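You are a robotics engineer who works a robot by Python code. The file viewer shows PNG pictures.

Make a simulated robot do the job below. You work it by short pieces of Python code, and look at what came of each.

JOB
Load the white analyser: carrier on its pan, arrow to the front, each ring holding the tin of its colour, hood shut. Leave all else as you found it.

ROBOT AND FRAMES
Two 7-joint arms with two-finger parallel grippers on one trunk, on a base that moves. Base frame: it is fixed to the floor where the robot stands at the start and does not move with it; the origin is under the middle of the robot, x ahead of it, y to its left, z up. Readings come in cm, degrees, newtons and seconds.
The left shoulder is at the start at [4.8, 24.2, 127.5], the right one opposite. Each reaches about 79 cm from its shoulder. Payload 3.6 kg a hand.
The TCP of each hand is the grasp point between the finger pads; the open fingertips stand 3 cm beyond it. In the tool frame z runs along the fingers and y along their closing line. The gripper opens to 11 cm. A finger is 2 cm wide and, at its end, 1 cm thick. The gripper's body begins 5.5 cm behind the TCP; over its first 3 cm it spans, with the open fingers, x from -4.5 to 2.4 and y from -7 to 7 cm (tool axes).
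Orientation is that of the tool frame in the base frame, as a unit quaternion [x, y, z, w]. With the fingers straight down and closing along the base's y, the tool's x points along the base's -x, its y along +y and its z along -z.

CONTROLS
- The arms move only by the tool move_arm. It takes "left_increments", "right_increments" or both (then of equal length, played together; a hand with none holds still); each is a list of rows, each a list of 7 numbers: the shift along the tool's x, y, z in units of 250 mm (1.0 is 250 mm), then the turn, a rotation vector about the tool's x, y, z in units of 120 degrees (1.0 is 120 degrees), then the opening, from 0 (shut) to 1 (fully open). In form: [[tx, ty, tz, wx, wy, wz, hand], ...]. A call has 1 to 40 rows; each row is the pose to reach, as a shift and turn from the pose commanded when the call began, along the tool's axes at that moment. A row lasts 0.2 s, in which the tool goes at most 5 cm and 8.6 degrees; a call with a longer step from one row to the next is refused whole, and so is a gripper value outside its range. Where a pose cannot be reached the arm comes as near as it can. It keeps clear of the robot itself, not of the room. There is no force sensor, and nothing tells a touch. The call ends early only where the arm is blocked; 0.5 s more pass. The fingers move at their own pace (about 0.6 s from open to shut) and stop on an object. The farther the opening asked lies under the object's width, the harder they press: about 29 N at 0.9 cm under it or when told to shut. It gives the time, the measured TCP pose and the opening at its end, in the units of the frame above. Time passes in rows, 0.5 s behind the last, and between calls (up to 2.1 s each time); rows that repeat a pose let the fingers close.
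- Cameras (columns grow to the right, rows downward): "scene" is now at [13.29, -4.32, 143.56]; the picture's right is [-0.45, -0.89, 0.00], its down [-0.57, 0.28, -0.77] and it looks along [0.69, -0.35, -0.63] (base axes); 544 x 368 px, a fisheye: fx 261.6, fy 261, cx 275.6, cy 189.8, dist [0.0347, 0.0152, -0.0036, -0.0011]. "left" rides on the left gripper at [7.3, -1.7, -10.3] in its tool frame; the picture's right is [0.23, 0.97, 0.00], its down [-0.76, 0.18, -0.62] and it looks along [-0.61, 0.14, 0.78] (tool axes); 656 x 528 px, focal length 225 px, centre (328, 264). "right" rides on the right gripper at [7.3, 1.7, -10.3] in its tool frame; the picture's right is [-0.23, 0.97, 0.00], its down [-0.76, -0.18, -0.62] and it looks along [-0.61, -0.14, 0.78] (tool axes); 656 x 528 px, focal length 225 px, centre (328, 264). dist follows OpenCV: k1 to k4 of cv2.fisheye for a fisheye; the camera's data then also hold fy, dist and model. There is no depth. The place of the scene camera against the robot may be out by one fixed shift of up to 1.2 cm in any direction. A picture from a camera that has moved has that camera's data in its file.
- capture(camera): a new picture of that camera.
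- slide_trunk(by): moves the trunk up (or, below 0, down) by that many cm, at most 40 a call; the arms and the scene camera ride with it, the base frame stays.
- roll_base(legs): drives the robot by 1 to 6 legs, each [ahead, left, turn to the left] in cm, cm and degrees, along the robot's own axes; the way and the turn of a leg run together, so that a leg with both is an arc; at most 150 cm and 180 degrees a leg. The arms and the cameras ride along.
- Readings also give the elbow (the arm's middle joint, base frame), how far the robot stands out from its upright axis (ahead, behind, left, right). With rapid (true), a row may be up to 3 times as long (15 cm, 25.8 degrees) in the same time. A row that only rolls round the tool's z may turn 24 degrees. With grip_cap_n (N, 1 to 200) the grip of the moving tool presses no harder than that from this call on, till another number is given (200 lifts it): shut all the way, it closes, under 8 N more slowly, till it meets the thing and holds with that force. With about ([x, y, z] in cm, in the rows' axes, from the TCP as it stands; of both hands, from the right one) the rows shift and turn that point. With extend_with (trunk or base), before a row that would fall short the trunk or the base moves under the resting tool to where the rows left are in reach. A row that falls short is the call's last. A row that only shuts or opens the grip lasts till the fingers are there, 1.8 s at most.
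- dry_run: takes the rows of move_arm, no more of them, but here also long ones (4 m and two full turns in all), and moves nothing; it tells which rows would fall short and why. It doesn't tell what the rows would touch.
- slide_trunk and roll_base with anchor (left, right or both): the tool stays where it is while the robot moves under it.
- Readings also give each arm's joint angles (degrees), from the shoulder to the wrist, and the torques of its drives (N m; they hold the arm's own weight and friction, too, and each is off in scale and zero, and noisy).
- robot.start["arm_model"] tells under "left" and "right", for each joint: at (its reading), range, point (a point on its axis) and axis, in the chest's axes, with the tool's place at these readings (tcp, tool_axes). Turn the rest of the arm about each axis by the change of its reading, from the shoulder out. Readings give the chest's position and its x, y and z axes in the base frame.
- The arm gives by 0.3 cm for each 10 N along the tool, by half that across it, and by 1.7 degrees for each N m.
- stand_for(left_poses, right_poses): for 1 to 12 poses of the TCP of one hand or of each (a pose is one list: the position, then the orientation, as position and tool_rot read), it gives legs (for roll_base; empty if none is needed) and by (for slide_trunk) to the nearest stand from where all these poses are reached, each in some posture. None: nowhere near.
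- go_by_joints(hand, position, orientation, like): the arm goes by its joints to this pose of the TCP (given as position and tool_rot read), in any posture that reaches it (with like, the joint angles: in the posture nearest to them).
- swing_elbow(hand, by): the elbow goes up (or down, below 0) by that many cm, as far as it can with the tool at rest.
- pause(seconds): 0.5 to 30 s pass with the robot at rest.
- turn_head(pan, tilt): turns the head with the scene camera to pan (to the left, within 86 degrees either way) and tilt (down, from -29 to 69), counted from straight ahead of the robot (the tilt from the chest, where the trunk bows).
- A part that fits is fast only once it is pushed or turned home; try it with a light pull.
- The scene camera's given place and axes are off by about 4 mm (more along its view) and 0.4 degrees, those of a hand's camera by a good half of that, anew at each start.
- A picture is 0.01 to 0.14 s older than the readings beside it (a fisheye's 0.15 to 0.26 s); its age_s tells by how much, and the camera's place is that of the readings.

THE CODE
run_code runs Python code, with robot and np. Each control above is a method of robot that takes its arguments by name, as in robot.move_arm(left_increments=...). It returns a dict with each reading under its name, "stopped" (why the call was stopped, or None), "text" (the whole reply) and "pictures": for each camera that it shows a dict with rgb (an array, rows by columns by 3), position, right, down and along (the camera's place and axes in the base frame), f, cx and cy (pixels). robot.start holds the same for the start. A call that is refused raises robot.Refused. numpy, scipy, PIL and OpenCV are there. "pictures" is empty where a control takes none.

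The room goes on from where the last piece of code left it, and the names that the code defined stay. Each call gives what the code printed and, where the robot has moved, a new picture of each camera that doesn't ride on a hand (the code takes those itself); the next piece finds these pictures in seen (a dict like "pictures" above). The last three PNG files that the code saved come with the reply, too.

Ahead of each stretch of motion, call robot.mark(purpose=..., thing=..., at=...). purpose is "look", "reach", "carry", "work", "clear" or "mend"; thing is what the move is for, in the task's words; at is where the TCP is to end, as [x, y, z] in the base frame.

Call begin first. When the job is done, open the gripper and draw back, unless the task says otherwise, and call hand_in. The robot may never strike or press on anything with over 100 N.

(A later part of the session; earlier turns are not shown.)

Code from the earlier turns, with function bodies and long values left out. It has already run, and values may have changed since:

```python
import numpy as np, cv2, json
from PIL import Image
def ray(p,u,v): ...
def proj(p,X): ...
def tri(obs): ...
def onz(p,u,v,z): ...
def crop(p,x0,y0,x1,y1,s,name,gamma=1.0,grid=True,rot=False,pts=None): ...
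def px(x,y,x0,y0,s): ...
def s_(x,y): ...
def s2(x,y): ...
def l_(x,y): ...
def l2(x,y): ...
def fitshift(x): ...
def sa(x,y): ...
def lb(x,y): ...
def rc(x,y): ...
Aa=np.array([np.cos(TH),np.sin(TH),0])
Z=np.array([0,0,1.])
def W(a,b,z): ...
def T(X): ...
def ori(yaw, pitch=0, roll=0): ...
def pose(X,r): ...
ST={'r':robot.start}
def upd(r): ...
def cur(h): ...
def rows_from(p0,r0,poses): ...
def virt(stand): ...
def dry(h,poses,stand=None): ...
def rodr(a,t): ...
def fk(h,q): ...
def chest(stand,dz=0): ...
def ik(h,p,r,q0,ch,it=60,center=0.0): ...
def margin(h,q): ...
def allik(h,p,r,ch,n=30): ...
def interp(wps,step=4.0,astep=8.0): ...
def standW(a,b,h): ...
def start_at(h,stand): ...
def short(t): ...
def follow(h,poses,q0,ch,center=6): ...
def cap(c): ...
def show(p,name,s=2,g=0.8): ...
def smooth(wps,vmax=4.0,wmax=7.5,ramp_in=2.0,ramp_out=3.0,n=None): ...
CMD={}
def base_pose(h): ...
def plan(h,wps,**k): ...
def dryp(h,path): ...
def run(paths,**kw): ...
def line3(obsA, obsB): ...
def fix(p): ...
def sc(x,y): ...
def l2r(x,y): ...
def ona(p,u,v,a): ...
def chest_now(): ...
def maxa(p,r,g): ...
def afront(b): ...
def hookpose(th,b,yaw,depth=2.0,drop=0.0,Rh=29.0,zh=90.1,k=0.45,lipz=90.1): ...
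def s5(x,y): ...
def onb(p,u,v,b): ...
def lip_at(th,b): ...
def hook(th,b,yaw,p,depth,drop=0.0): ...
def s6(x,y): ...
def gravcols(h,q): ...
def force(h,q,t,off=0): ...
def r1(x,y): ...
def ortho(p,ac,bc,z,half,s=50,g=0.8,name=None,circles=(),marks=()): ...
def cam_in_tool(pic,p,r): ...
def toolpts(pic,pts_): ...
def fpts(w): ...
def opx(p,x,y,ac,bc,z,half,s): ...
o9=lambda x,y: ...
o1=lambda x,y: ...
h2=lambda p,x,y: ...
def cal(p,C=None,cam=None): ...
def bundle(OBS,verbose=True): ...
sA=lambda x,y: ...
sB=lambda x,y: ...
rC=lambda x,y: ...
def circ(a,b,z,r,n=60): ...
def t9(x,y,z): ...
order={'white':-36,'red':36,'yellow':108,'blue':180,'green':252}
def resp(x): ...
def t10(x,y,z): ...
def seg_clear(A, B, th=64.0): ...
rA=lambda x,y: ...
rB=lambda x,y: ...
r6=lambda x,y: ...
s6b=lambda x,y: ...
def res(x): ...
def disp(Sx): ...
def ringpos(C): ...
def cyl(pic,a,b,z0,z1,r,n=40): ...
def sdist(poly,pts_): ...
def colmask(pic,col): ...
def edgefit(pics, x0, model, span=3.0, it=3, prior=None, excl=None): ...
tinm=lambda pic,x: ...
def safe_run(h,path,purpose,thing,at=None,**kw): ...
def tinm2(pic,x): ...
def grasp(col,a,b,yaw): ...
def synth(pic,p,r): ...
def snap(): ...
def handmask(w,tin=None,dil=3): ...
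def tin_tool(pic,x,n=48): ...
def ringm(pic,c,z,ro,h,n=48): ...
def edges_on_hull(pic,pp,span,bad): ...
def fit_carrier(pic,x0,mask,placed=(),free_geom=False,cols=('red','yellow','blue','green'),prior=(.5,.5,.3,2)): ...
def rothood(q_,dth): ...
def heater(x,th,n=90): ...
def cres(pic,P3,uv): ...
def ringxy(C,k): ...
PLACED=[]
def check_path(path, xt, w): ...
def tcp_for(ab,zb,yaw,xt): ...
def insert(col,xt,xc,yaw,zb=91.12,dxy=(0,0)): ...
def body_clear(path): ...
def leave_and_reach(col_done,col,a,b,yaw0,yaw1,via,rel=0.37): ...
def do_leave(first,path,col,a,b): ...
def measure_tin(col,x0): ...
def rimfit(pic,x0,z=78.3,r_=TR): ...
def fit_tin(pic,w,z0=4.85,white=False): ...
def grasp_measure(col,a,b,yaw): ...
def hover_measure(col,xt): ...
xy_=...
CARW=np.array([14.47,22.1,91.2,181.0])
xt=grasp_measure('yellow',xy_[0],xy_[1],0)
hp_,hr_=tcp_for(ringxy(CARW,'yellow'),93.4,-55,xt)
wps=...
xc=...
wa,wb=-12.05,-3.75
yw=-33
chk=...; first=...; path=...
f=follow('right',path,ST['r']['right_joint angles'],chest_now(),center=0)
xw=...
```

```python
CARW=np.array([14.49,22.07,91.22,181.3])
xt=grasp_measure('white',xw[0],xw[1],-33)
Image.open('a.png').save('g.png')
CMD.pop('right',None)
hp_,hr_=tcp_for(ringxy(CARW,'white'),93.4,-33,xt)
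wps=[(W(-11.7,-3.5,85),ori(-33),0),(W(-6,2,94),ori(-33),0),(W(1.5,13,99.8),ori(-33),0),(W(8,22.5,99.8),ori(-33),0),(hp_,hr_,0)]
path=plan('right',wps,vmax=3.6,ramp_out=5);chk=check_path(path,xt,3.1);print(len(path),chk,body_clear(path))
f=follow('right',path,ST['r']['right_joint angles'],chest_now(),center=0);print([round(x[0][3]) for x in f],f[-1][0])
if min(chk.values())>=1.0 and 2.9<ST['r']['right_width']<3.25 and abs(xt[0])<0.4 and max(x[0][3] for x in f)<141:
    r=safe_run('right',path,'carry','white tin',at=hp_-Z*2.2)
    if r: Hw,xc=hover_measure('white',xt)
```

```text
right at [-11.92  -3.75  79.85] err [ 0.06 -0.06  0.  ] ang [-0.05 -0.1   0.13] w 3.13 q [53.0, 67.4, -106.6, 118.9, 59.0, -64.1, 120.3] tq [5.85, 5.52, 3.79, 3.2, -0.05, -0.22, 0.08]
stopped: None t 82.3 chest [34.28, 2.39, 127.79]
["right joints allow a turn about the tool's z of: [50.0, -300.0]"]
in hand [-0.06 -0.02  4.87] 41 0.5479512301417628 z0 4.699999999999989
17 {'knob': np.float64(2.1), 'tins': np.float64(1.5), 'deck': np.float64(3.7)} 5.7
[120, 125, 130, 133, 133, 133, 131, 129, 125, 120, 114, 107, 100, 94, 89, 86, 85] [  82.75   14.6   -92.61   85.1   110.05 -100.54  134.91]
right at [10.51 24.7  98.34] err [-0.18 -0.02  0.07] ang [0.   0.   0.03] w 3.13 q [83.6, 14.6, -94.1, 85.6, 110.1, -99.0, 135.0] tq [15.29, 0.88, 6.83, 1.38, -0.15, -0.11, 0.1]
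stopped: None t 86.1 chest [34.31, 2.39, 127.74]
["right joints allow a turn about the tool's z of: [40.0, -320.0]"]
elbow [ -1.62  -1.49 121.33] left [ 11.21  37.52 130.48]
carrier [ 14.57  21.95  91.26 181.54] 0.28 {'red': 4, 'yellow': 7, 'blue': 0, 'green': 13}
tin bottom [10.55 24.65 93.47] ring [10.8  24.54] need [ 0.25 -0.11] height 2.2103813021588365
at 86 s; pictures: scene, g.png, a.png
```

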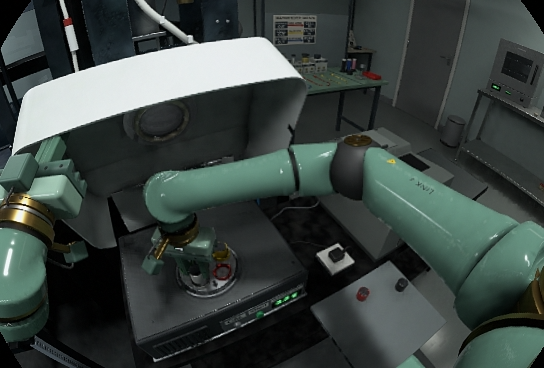

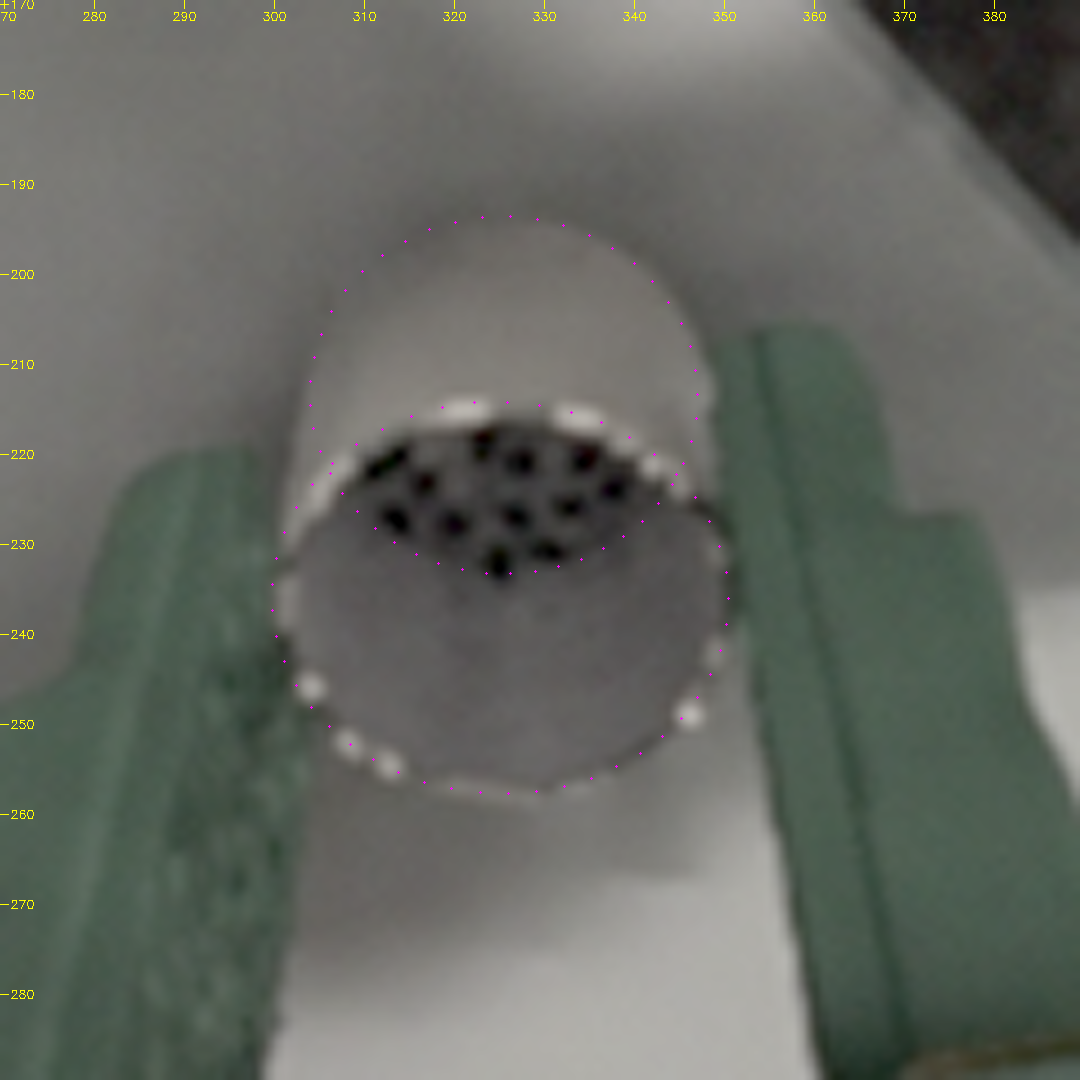

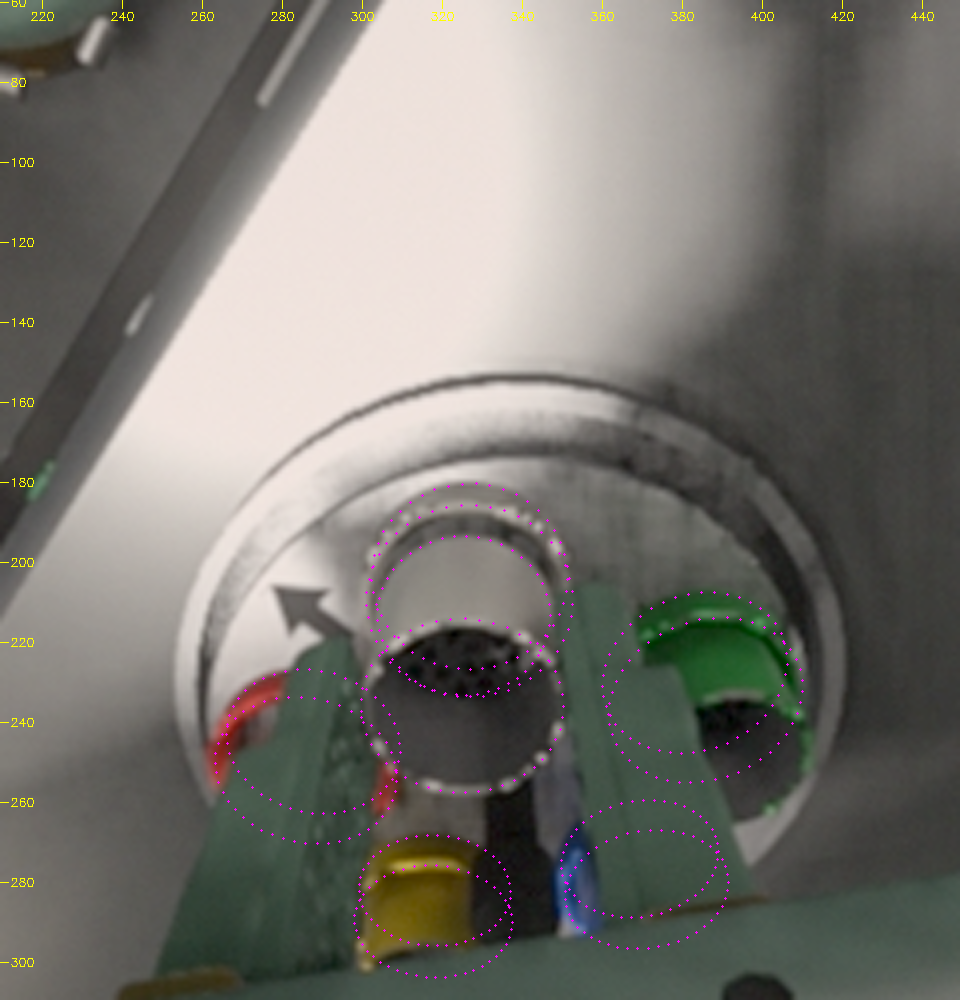

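```python
Iw=insert('white',xt,xc,-33,zb=91.2,dxy=(-0.02,0.03))
```

```text
right at [10.73 24.55 96.29] err [-0.01 -0.07  0.22] ang [0.   0.   0.03] w 3.13 q [81.4, 14.0, -94.4, 83.5, 107.5, -97.3, 133.1] tq [13.34, 0.06, 5.69, 0.68, -0.32, -0.08, 0.05]
stopped: None t 87.3 chest [34.27, 2.4, 127.75]
["right joints allow a turn about the tool's z of: [40.0, -310.0]"]
carrier [ 14.51  21.87  91.18 181.61] 0.18 tin bottom [10.77 24.5  91.42] ring [10.74 24.45]
at 87 s; pictures: scene, a.png
```

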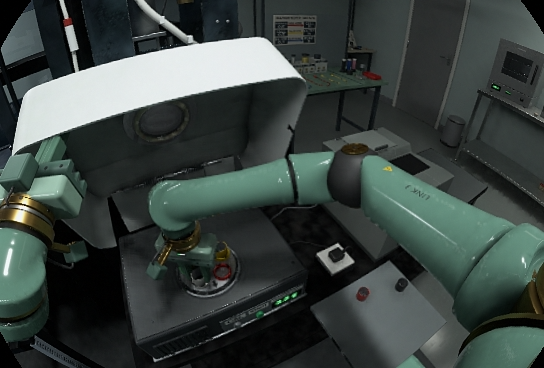

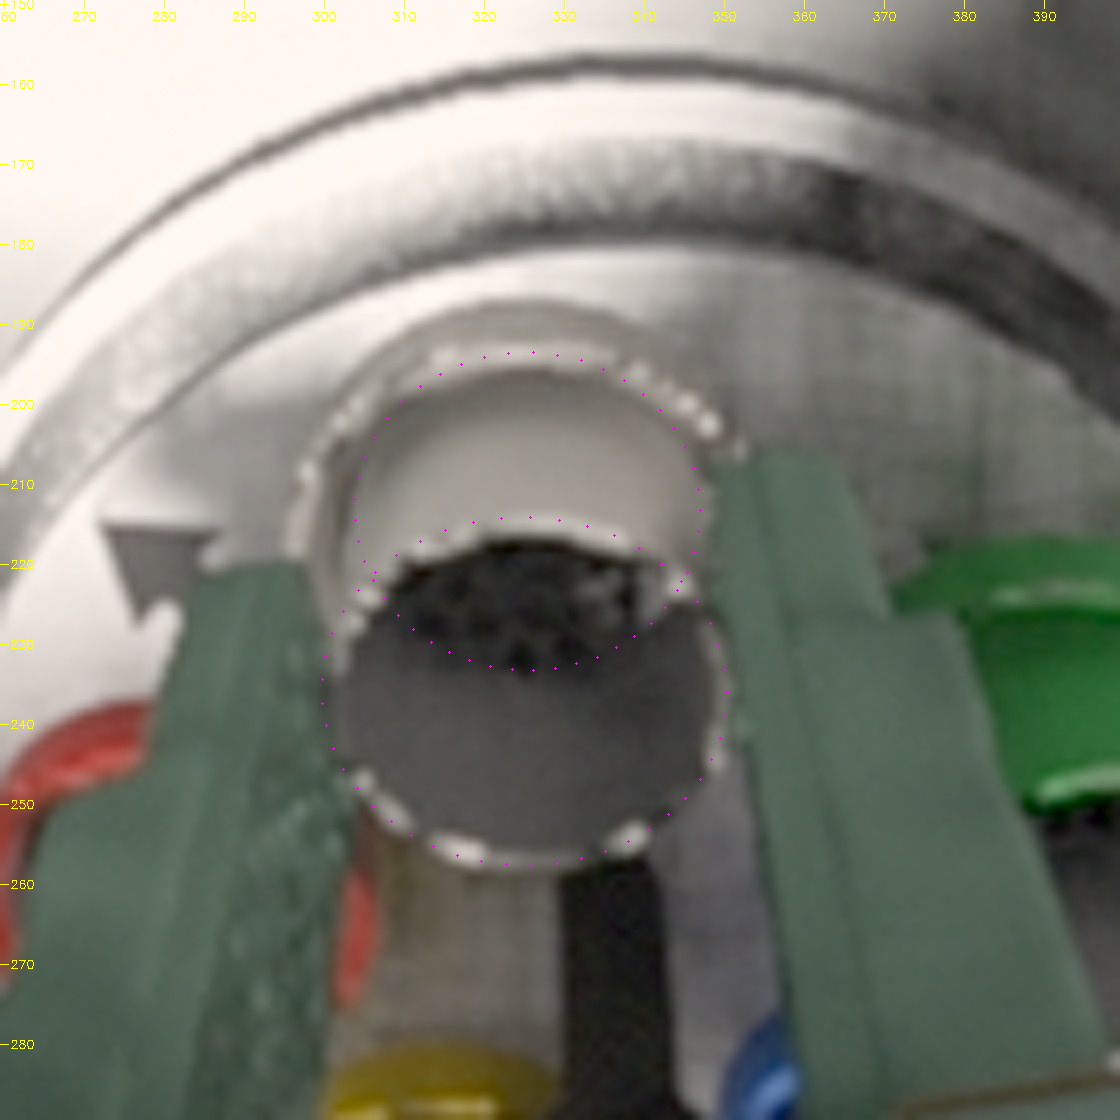

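```python
ra,rb_=-4.42,-13.95;yw=32
first,path,chk=leave_and_reach('white','red',ra,rb_,-33,yw,[(7.5,22,100,-28,0.38),(1,10,98.5,-5),(-3.5,-4,94,17),(ra,rb_+1,87,yw-2)])
f=follow('right',path,ST['r']['right_joint angles'],chest_now(),center=0);print([round(x[0][3]) for x in f])
if min(chk.values())>=0.9 and dryp('right',path).startswith('every') and max(x[0][3] for x in f)<141:
    do_leave(first,path,'red',ra,rb_)
    xr,Pr=measure_tin('red',[ra,rb_])
    crop(cap('scene'),160,220,260,310,9,'c.png',0.7)
```

```text
17 {'knob': np.float64(3.2), 'tins': np.float64(1.3), 'deck': np.float64(3.7)} body 5.8
[84, 85, 92, 101, 109, 115, 120, 124, 126, 127, 127, 124, 120, 115, 109, 106, 105]
right at [10.79 24.59 96.09] err [ 0.05 -0.02  0.02] ang [-0.05 -0.1   0.03] w 4.08 q [81.2, 13.9, -94.4, 83.1, 107.6, -97.3, 132.8] tq [15.72, 0.65, 6.75, 1.28, -0.07, -0.16, 0.08]
stopped: None t 88.2 chest [34.3, 2.39, 127.74]
["right joints allow a turn about the tool's z of: [40.0, -310.0]"]
right at [ -4.22 -14.06  83.18] err [ 0.2  -0.11 -0.12] ang [-0.1  -0.12 -0.21] w 4.78 q [54.6, 74.8, -93.2, 104.5, 82.7, -62.4, 22.3] tq [6.69, 7.7, 5.27, 1.92, -0.12, -0.26, 0.1]
stopped: None t 92.2 chest [34.28, 2.38, 127.76]
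["right joints allow a turn about the tool's z of: [150.0, -190.0]"]
elbow [-23.78 -25.49 120.33] left [ 11.21  37.53 130.48]
red [ -4.46 -14.19] 59 0.3731577490572988
at 92 s; pictures: scene, a.png, b.png, c.png
```

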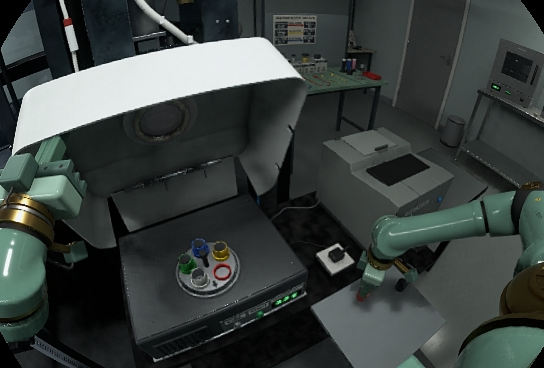

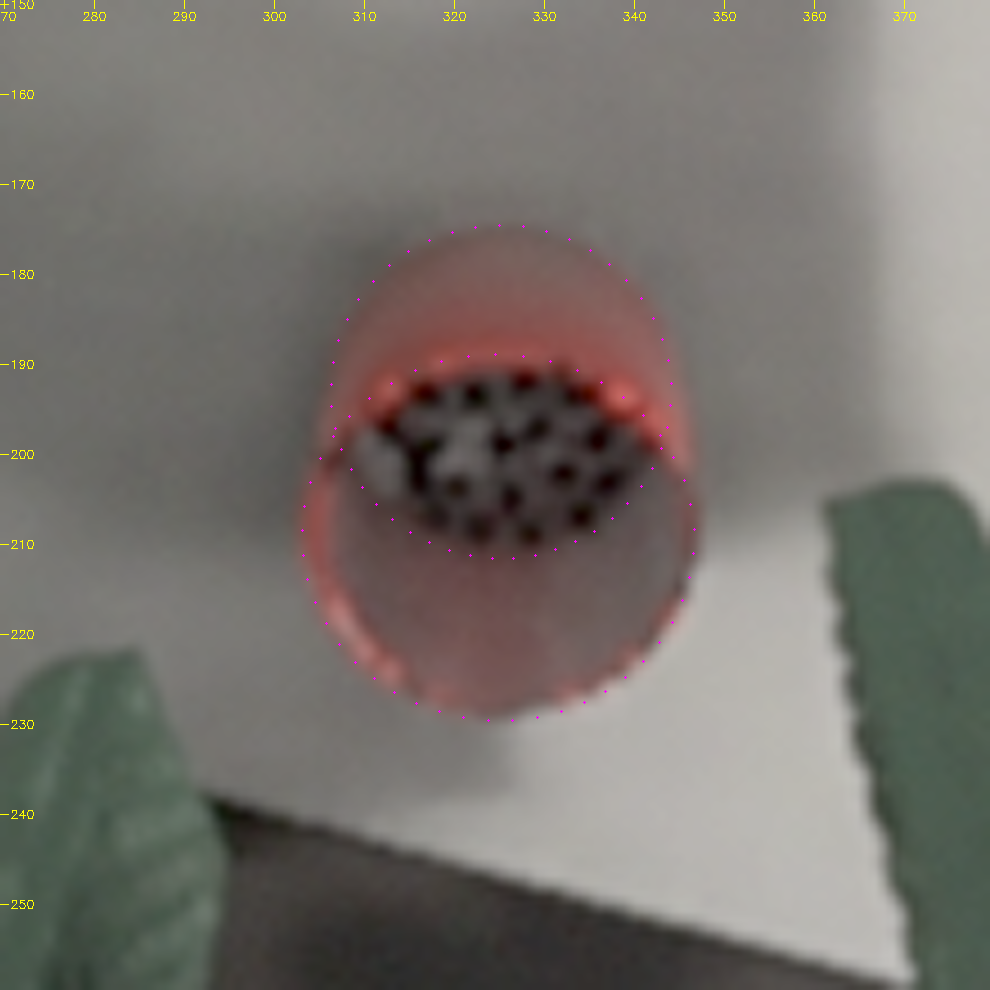

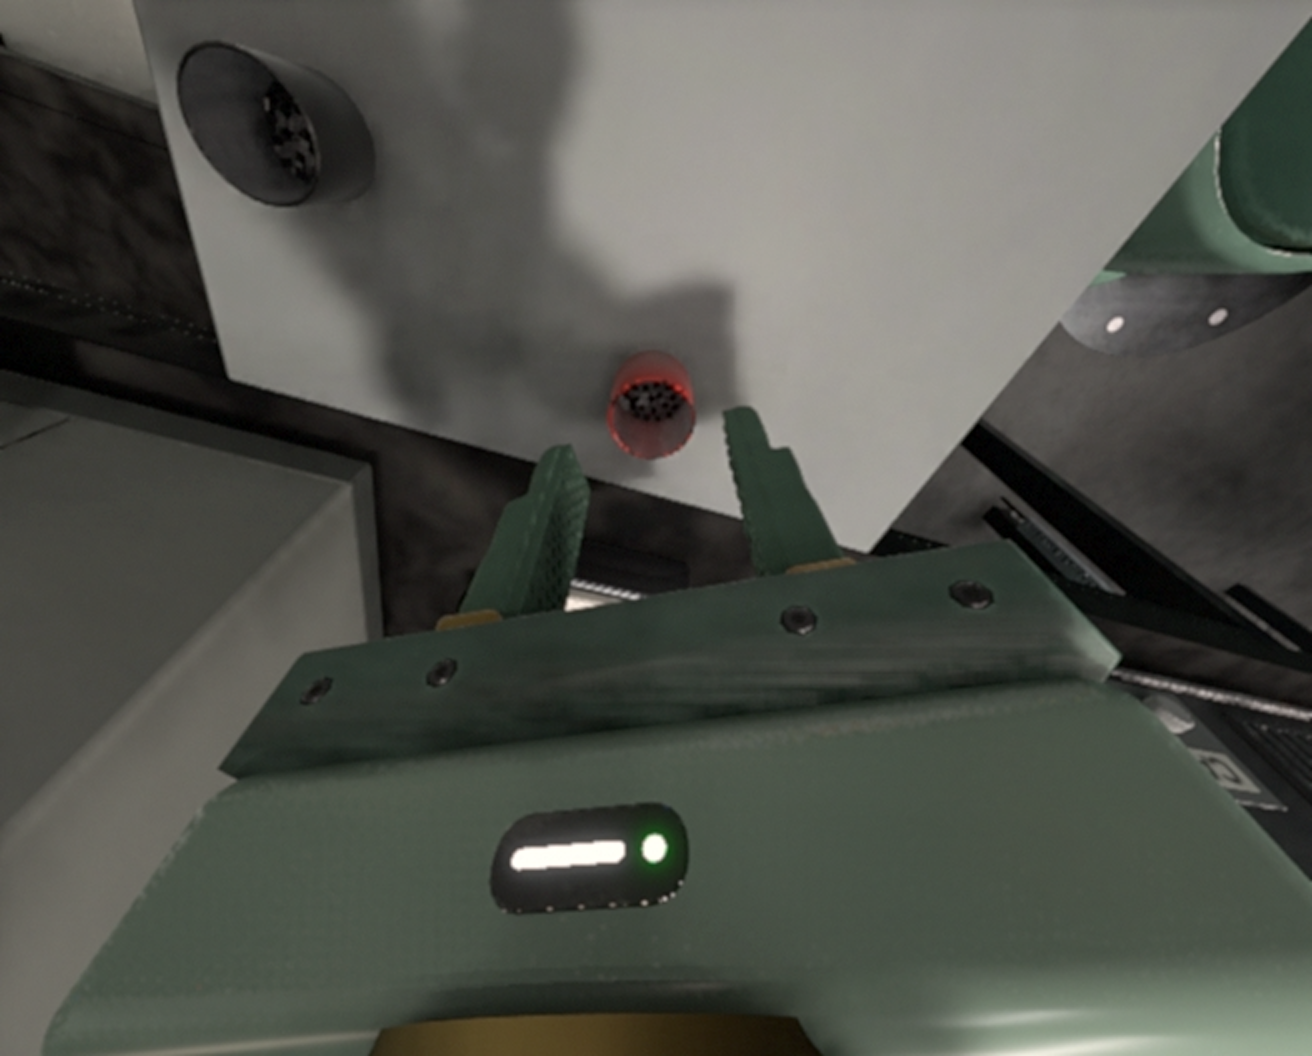

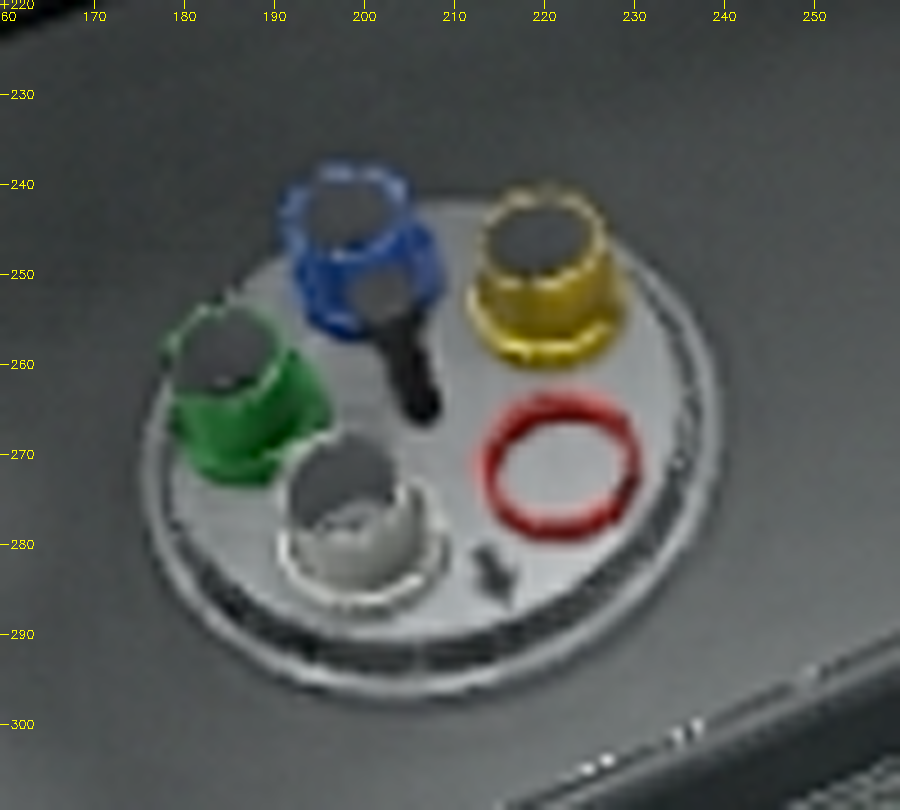

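```python
CARW=np.array([14.5,22.02,91.22,181.4])
xt=grasp_measure('red',xr[0],xr[1],32)
Image.open('a.png').save('g.png')
CMD.pop('right',None)
hp_,hr_=tcp_for(ringxy(CARW,'red'),93.4,37,xt)
wps=[(W(-4.5,-13.8,85),ori(32),0),(W(-3.5,-4,94.5),ori(33),0),(W(2.5,8,99.8),ori(35),0),(W(8.5,16.7,99.8),ori(37),0),(hp_,hr_,0)]
path=plan('right',wps,vmax=3.6,ramp_out=5);chk=check_path(path,xt,3.1);print(len(path),chk,body_clear(path))
f=follow('right',path,ST['r']['right_joint angles'],chest_now(),center=0);print([round(x[0][3]) for x in f],f[-1][0])
if min(chk.values())>=1.0 and 2.9<ST['r']['right_width']<3.25 and abs(xt[0])<0.4 and max(x[0][3] for x in f)<141:
    r=safe_run('right',path,'carry','red tin',at=hp_-Z*2.2)
    if r: Hr,xc=hover_measure('red',xt)
```

```text
right at [ -4.45 -14.19  79.9 ] err [ 0.02 -0.    0.05] ang [0.1  0.12 0.02] w 3.14 q [51.1, 71.4, -93.8, 99.3, 79.4, -57.4, 21.0] tq [6.5, 6.94, 4.7, 1.85, -0.14, -0.09, 0.1]
stopped: None t 94.8 chest [34.28, 2.39, 127.76]
["right joints allow a turn about the tool's z of: [150.0, -190.0]"]
in hand [-0.15 -0.03  4.89] 48 0.2946498089984857 z0 4.724999999999994
17 {'knob': np.float64(2.1), 'tins': np.float64(1.5), 'deck': np.float64(3.1)} 5.7
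[101, 105, 111, 117, 122, 125, 127, 127, 125, 122, 117, 111, 105, 99, 95, 92, 91] [  78.62   23.79  -86.8    91.47  108.61 -105.41   63.42]
right at [10.61 19.32 98.43] err [-0.12  0.14  0.14] ang [ 0.01 -0.11  0.07] w 3.14 q [80.2, 23.7, -88.6, 91.9, 109.1, -103.9, 63.6] tq [14.73, 1.22, 7.01, 1.87, -0.13, -0.1, 0.08]
stopped: None t 98.5 chest [34.26, 2.39, 127.48]
["right joints allow a turn about the tool's z of: [140.0, -240.0]"]
elbow [ -2.96  -6.28 120.03] left [ 11.28  37.46 130.56]
carrier [ 14.67  22.2   91.12 181.14] 0.21 {'red': 25, 'yellow': 2, 'blue': 5, 'green': 1}
tin bottom [10.74 19.38 93.54] ring [11.03 19.44] need [0.29 0.06] height 2.4134873901641924
at 99 s; pictures: scene, g.png, a.png
```

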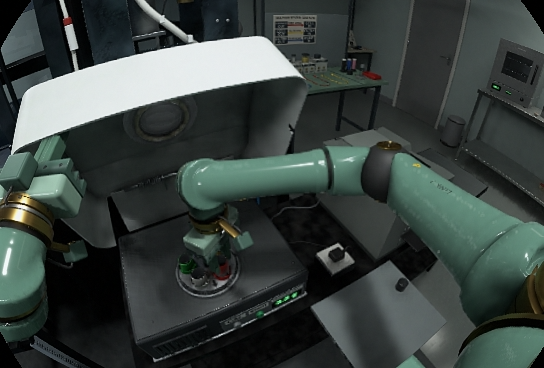

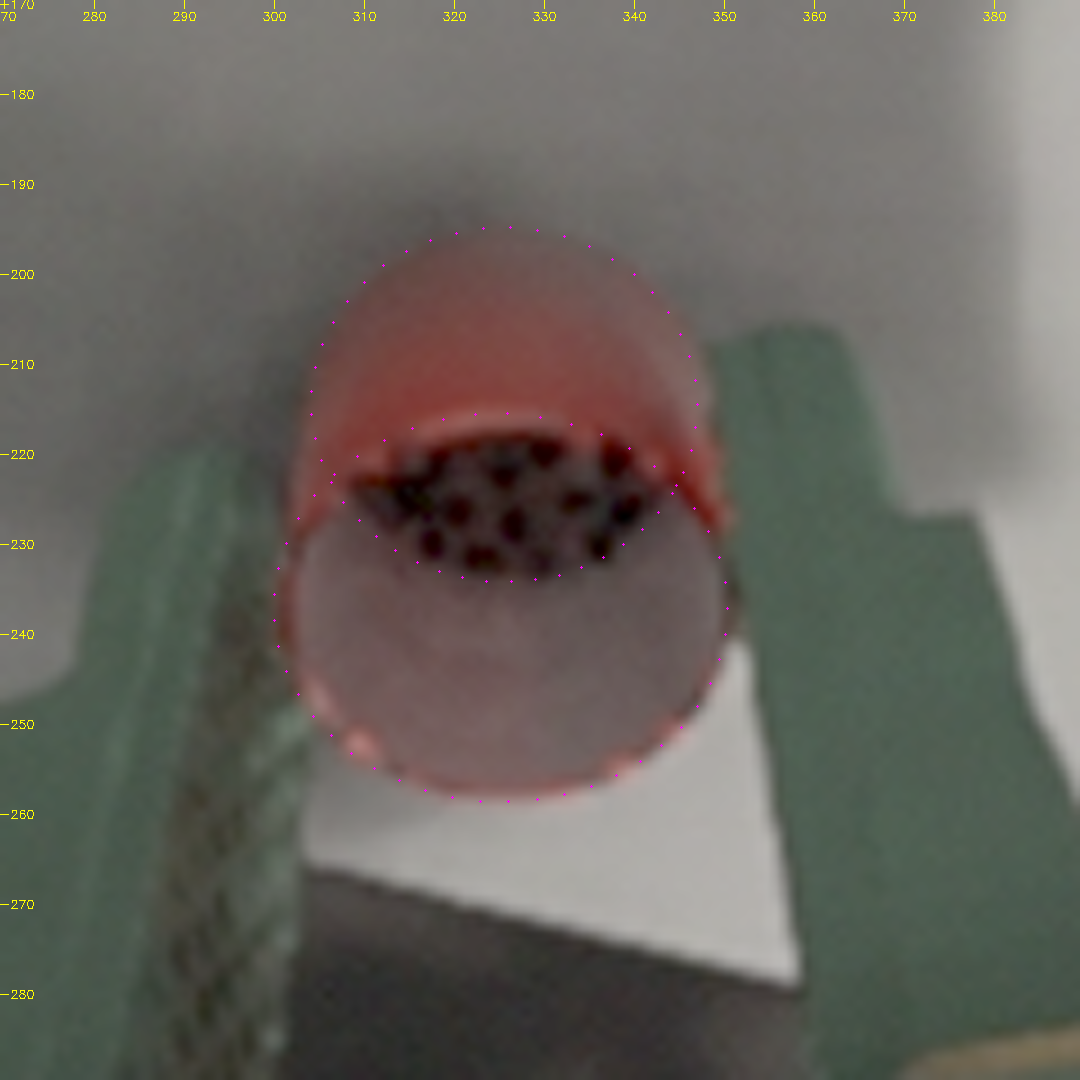

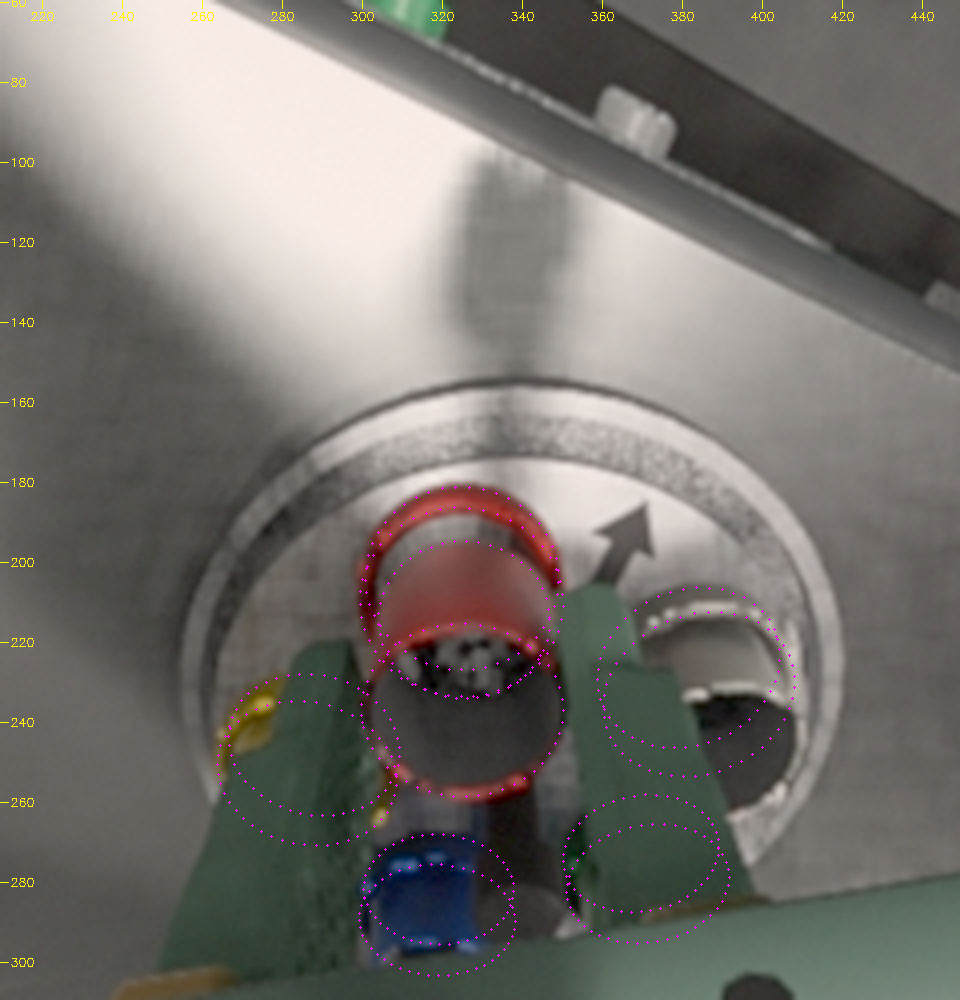

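```python
Ir=insert('red',xt,xc,37,zb=91.2,dxy=(-0.06,-0.05))
```

```text
right at [10.88 19.19 96.31] err [ 0.06 -0.13  0.22] ang [-0.03  0.23 -0.06] w 3.15 q [77.7, 23.1, -88.7, 89.6, 105.9, -101.8, 61.3] tq [11.65, 1.26, 5.22, 1.24, -0.3, -0.04, 0.02]
stopped: None t 99.7 chest [34.24, 2.34, 127.56]
["right joints allow a turn about the tool's z of: [140.0, -240.0]"]
carrier [ 14.68  22.09  91.2  181.76] 0.16 tin bottom [11.04 19.27 91.42] ring [11.07 19.29]
at 100 s; pictures: scene, a.png
```

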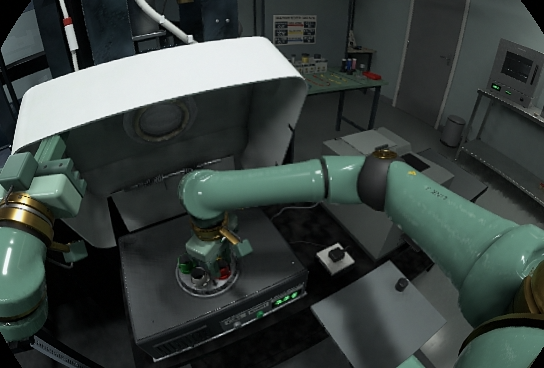

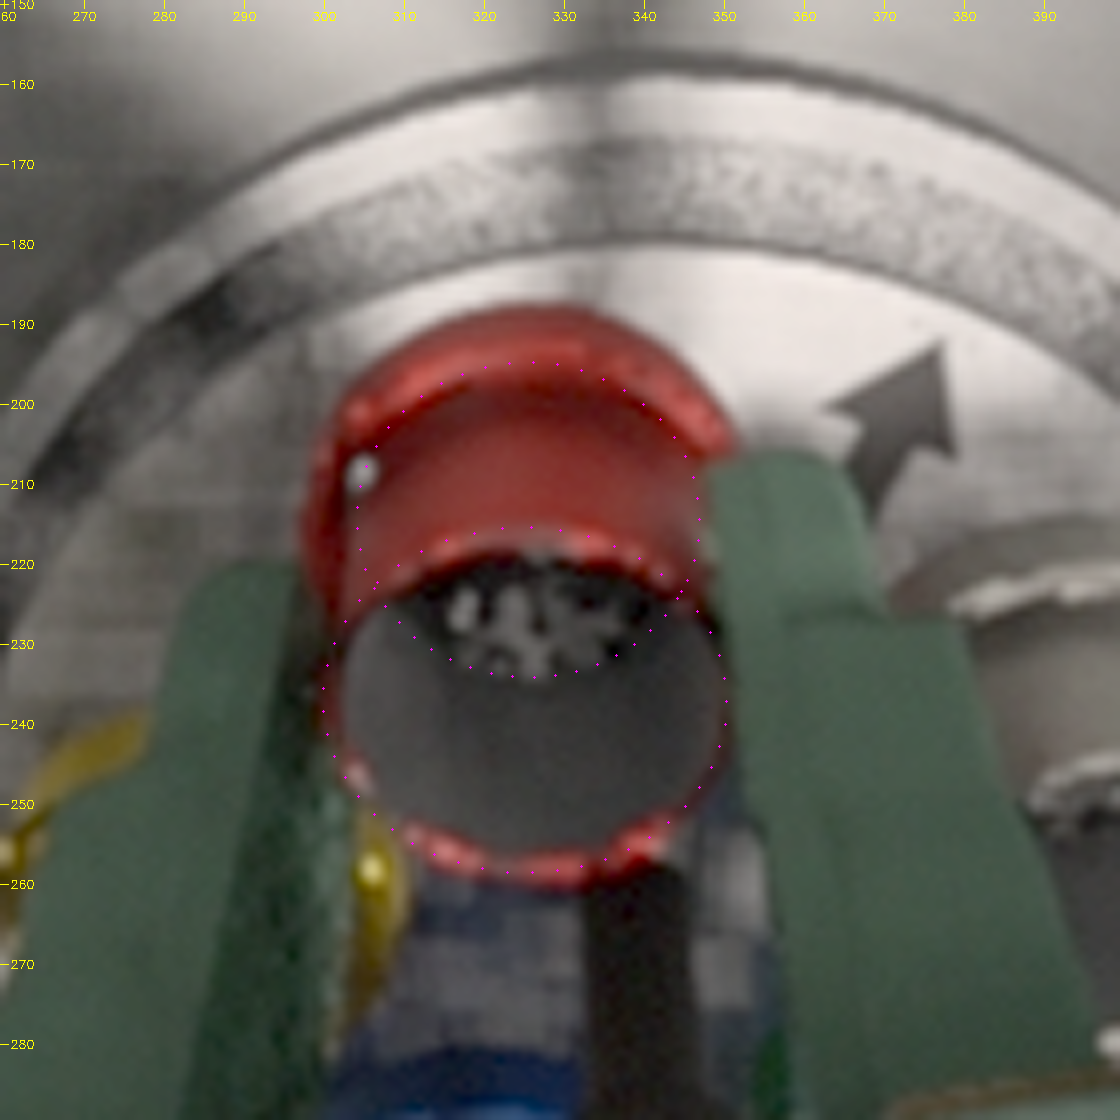

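```python
p,r_=CMD['right'];t0=T(p);PLACED.append('red')
park=W(-11,-13,103)
path=smooth([(p,r_,0.37),(W(t0[0],t0[1],99.6),r_,0.37),(W(7.5,16,100.6),ori(36),0.42),(W(-2,2,101.5),ori(28),0.8),(park,ori(18),1.0)],vmax=4.0,ramp_in=3)
chk=check_path(path[1:],None,3.0);print(len(path),chk,body_clear(path))
f=follow('right',path,ST['r']['right_joint angles'],chest_now(),center=0);print([round(x[0][3]) for x in f])
if min(chk.values())>=0.9 and dryp('right',path).startswith('every') and max(x[0][3] for x in f)<141:
    robot.mark(purpose='clear',thing='red tin',at=[float(v) for v in park])
    run({'right':[(p,r_,0.37)]})
    Rrel=snap()
    safe_run('right',path,'clear','red tin')
    SF=cal(cap('scene'),cam='scene')
    crop(SF,160,220,260,310,11,'a.png',0.7)
    crop(SF,160,220,260,310,11,'b.png',0.7,pts=np.vstack([proj(SF,circ(*ringxy(CARW,k),94.4,1.55,30)) for k in order]+[proj(SF,circ(*ringxy(CARW,k),91.25,2.0,30)) for k in order]))
    crop(Rrel,240,140,440,300,5,'c.png',0.6)
```

```text
14 {'knob': np.float64(3.2), 'tins': np.float64(1.4), 'deck': np.float64(6.3)} 12.8
[90, 91, 98, 107, 114, 121, 126, 131, 134, 137, 138, 138, 138, 138]
right at [10.85 19.24 95.95] err [ 0.03 -0.09 -0.14] ang [-0.01  0.11 -0.06] w 4.03 q [77.3, 23.1, -88.7, 89.5, 105.5, -101.5, 61.0] tq [14.85, 0.77, 6.8, 1.95, -0.1, -0.18, 0.09]
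stopped: None t 100.7 chest [34.29, 2.32, 127.53]
["right joints allow a turn about the tool's z of: [140.0, -240.0]"]
right at [-11.12 -13.06 102.9 ] err [-0.12 -0.06 -0.1 ] ang [0.12 0.23 0.13] w 10.82 q [77.4, 102.5, -88.0, 138.0, 108.5, -92.0, 45.6] tq [1.54, 3.25, 5.29, 0.65, -0.14, -0.14, 0.12]
stopped: None t 104.0 chest [34.28, 2.32, 127.54]
["right joints allow a turn about the tool's z of: [120.0, -220.0]"]
elbow [-35.59 -27.18 128.6 ] left [ 11.28  37.46 130.56]
at 104 s; pictures: scene, a.png, b.png, c.png
```

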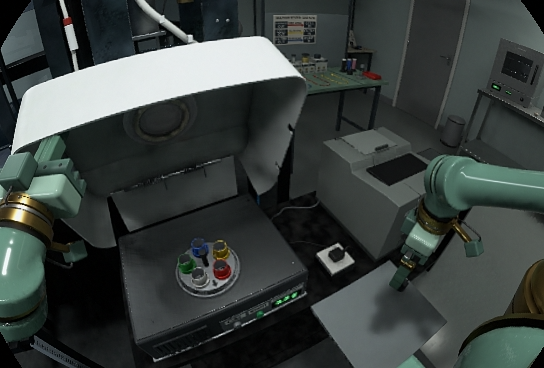

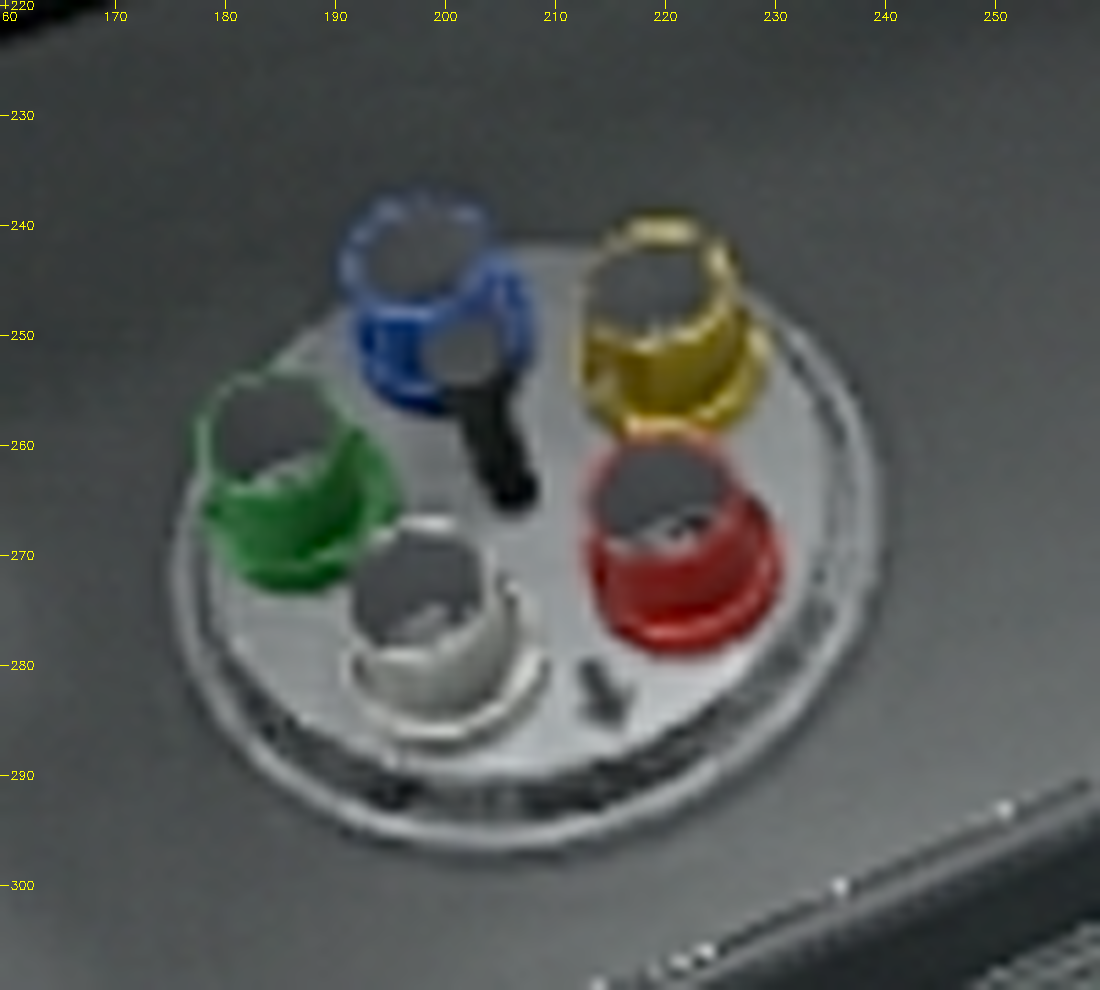

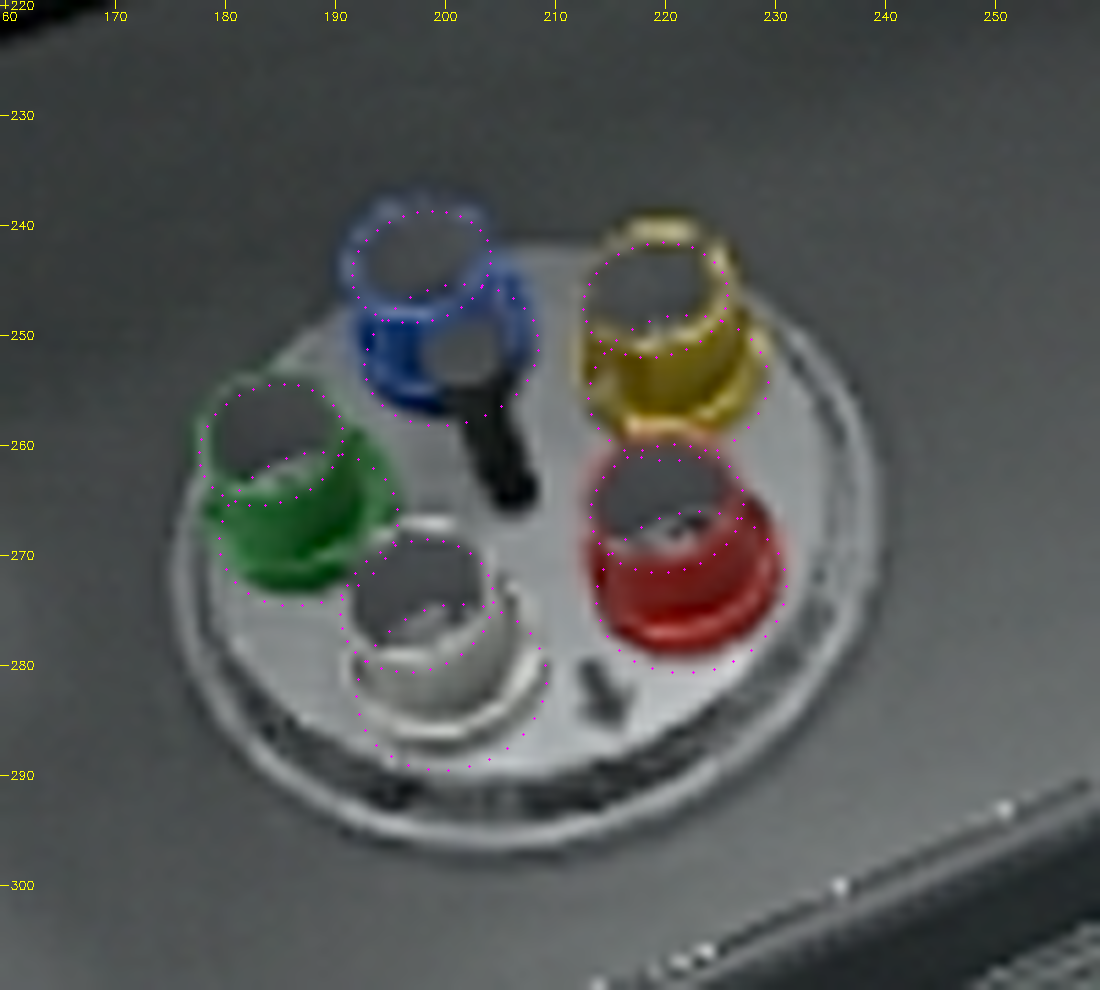

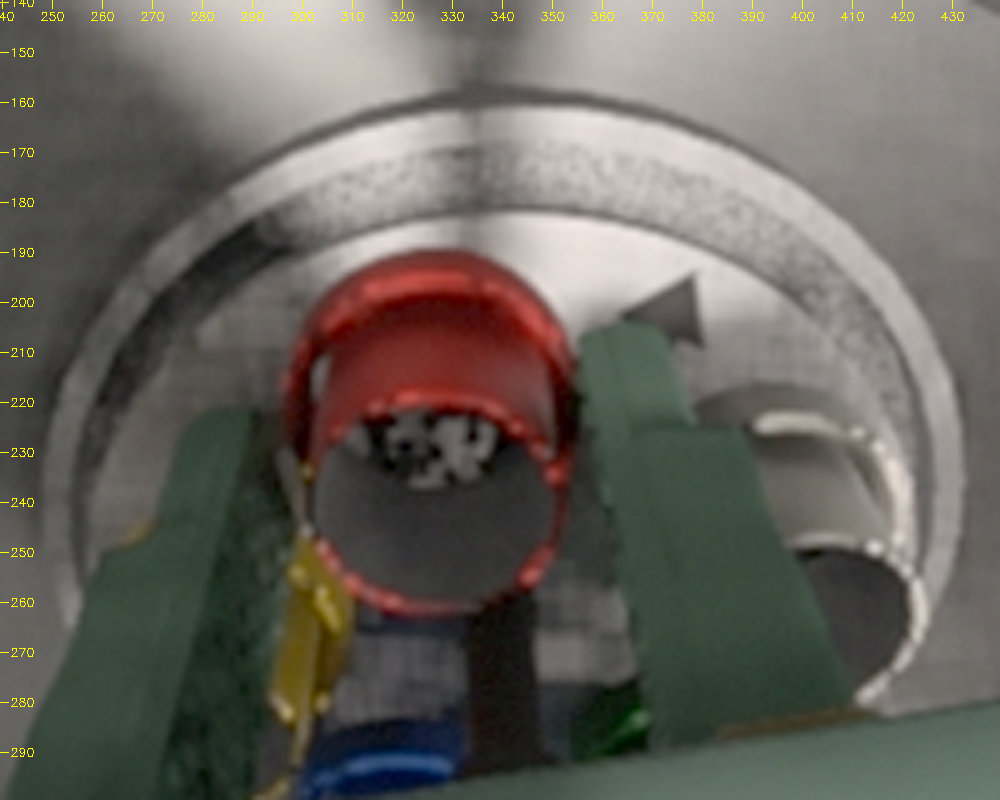

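```python
CMD.pop('left',None)
sched=[(56,24,6.0),(48,29,6.0),(37,27,6.0),(25,17,5.3),(15,8,4.0),(8,2.5,3.1)]
wps=[(*hook(th,38.3,-15,p,d),0) for th,p,d in sched]
path=plan('left',wps,vmax=2.4,ramp_in=3,ramp_out=4)
tail=[(*hook(4,38.3,-15,0.5,2.35),0),(*hook(0,38.3,-15,0,1.5),0),(*hook(0,38.3,-15,0,1.5,drop=1.5),0)]
f=follow('left',path+tail,ST['r']['left_joint angles'],chest_now(),center=0);print([round(x[0][3]) for x in f],round(max(x[1] for x in f),2))
print(len(path),dryp('left',path+tail));print([T(p+r.apply([0,0,3])).round(1).tolist() for p,r,g in path[-5:]+tail])
for sh in (1.0,):
    print(dryp('left',[(p-Aa*sh*min(1,i/5),r,g) for i,(p,r,g) in enumerate(path+tail)]))
```

```text
[139, 140, 141, 141, 141, 139, 139, 137, 135, 134, 133, 131, 129, 127, 124, 122, 119, 117, 116, 116, 112, 106, 102] 0.01
20 every row is in reach
[[2.0, 37.3, 99.5], [1.9, 37.4, 97.3], [1.9, 37.4, 95.7], [1.9, 37.5, 94.8], [1.9, 37.5, 94.5], [1.8, 37.7, 91.8], [1.9, 37.9, 89.2], [1.9, 37.9, 87.7]]
every row is in reach
at 104 s; pictures: scene
```

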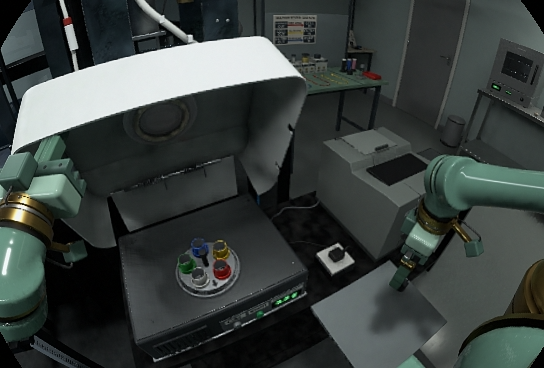

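```python
r=safe_run('left',path,'work','hood of the white analyser',at=tail[-1][0])
La=cal(cap('left'),cam='left');show(La,'a.png',g=0.7);show(cap('scene'),'b.png',g=0.7);Ra=snap();show(Ra,'c.png',g=0.7)
```

```text
left at [-1.06 38.19 94.59] err [-0.04 -0.08  0.22] ang [0.24 0.45 0.02] w 0.01 q [45.4, 36.5, -115.9, 115.1, -33.6, -108.7, 145.8] tq [7.99, 1.03, 3.38, 4.12, -0.97, -0.47, -0.2]
stopped: None t 108.3 chest [34.1, 2.27, 127.77]
["left joints allow a turn about the tool's z of: [360.0, -50.0]"]
elbow [-14.81  68.41 106.6 ] left [-1.06 38.19 94.59]
at 108 s; pictures: scene, a.png, b.png, c.png
```

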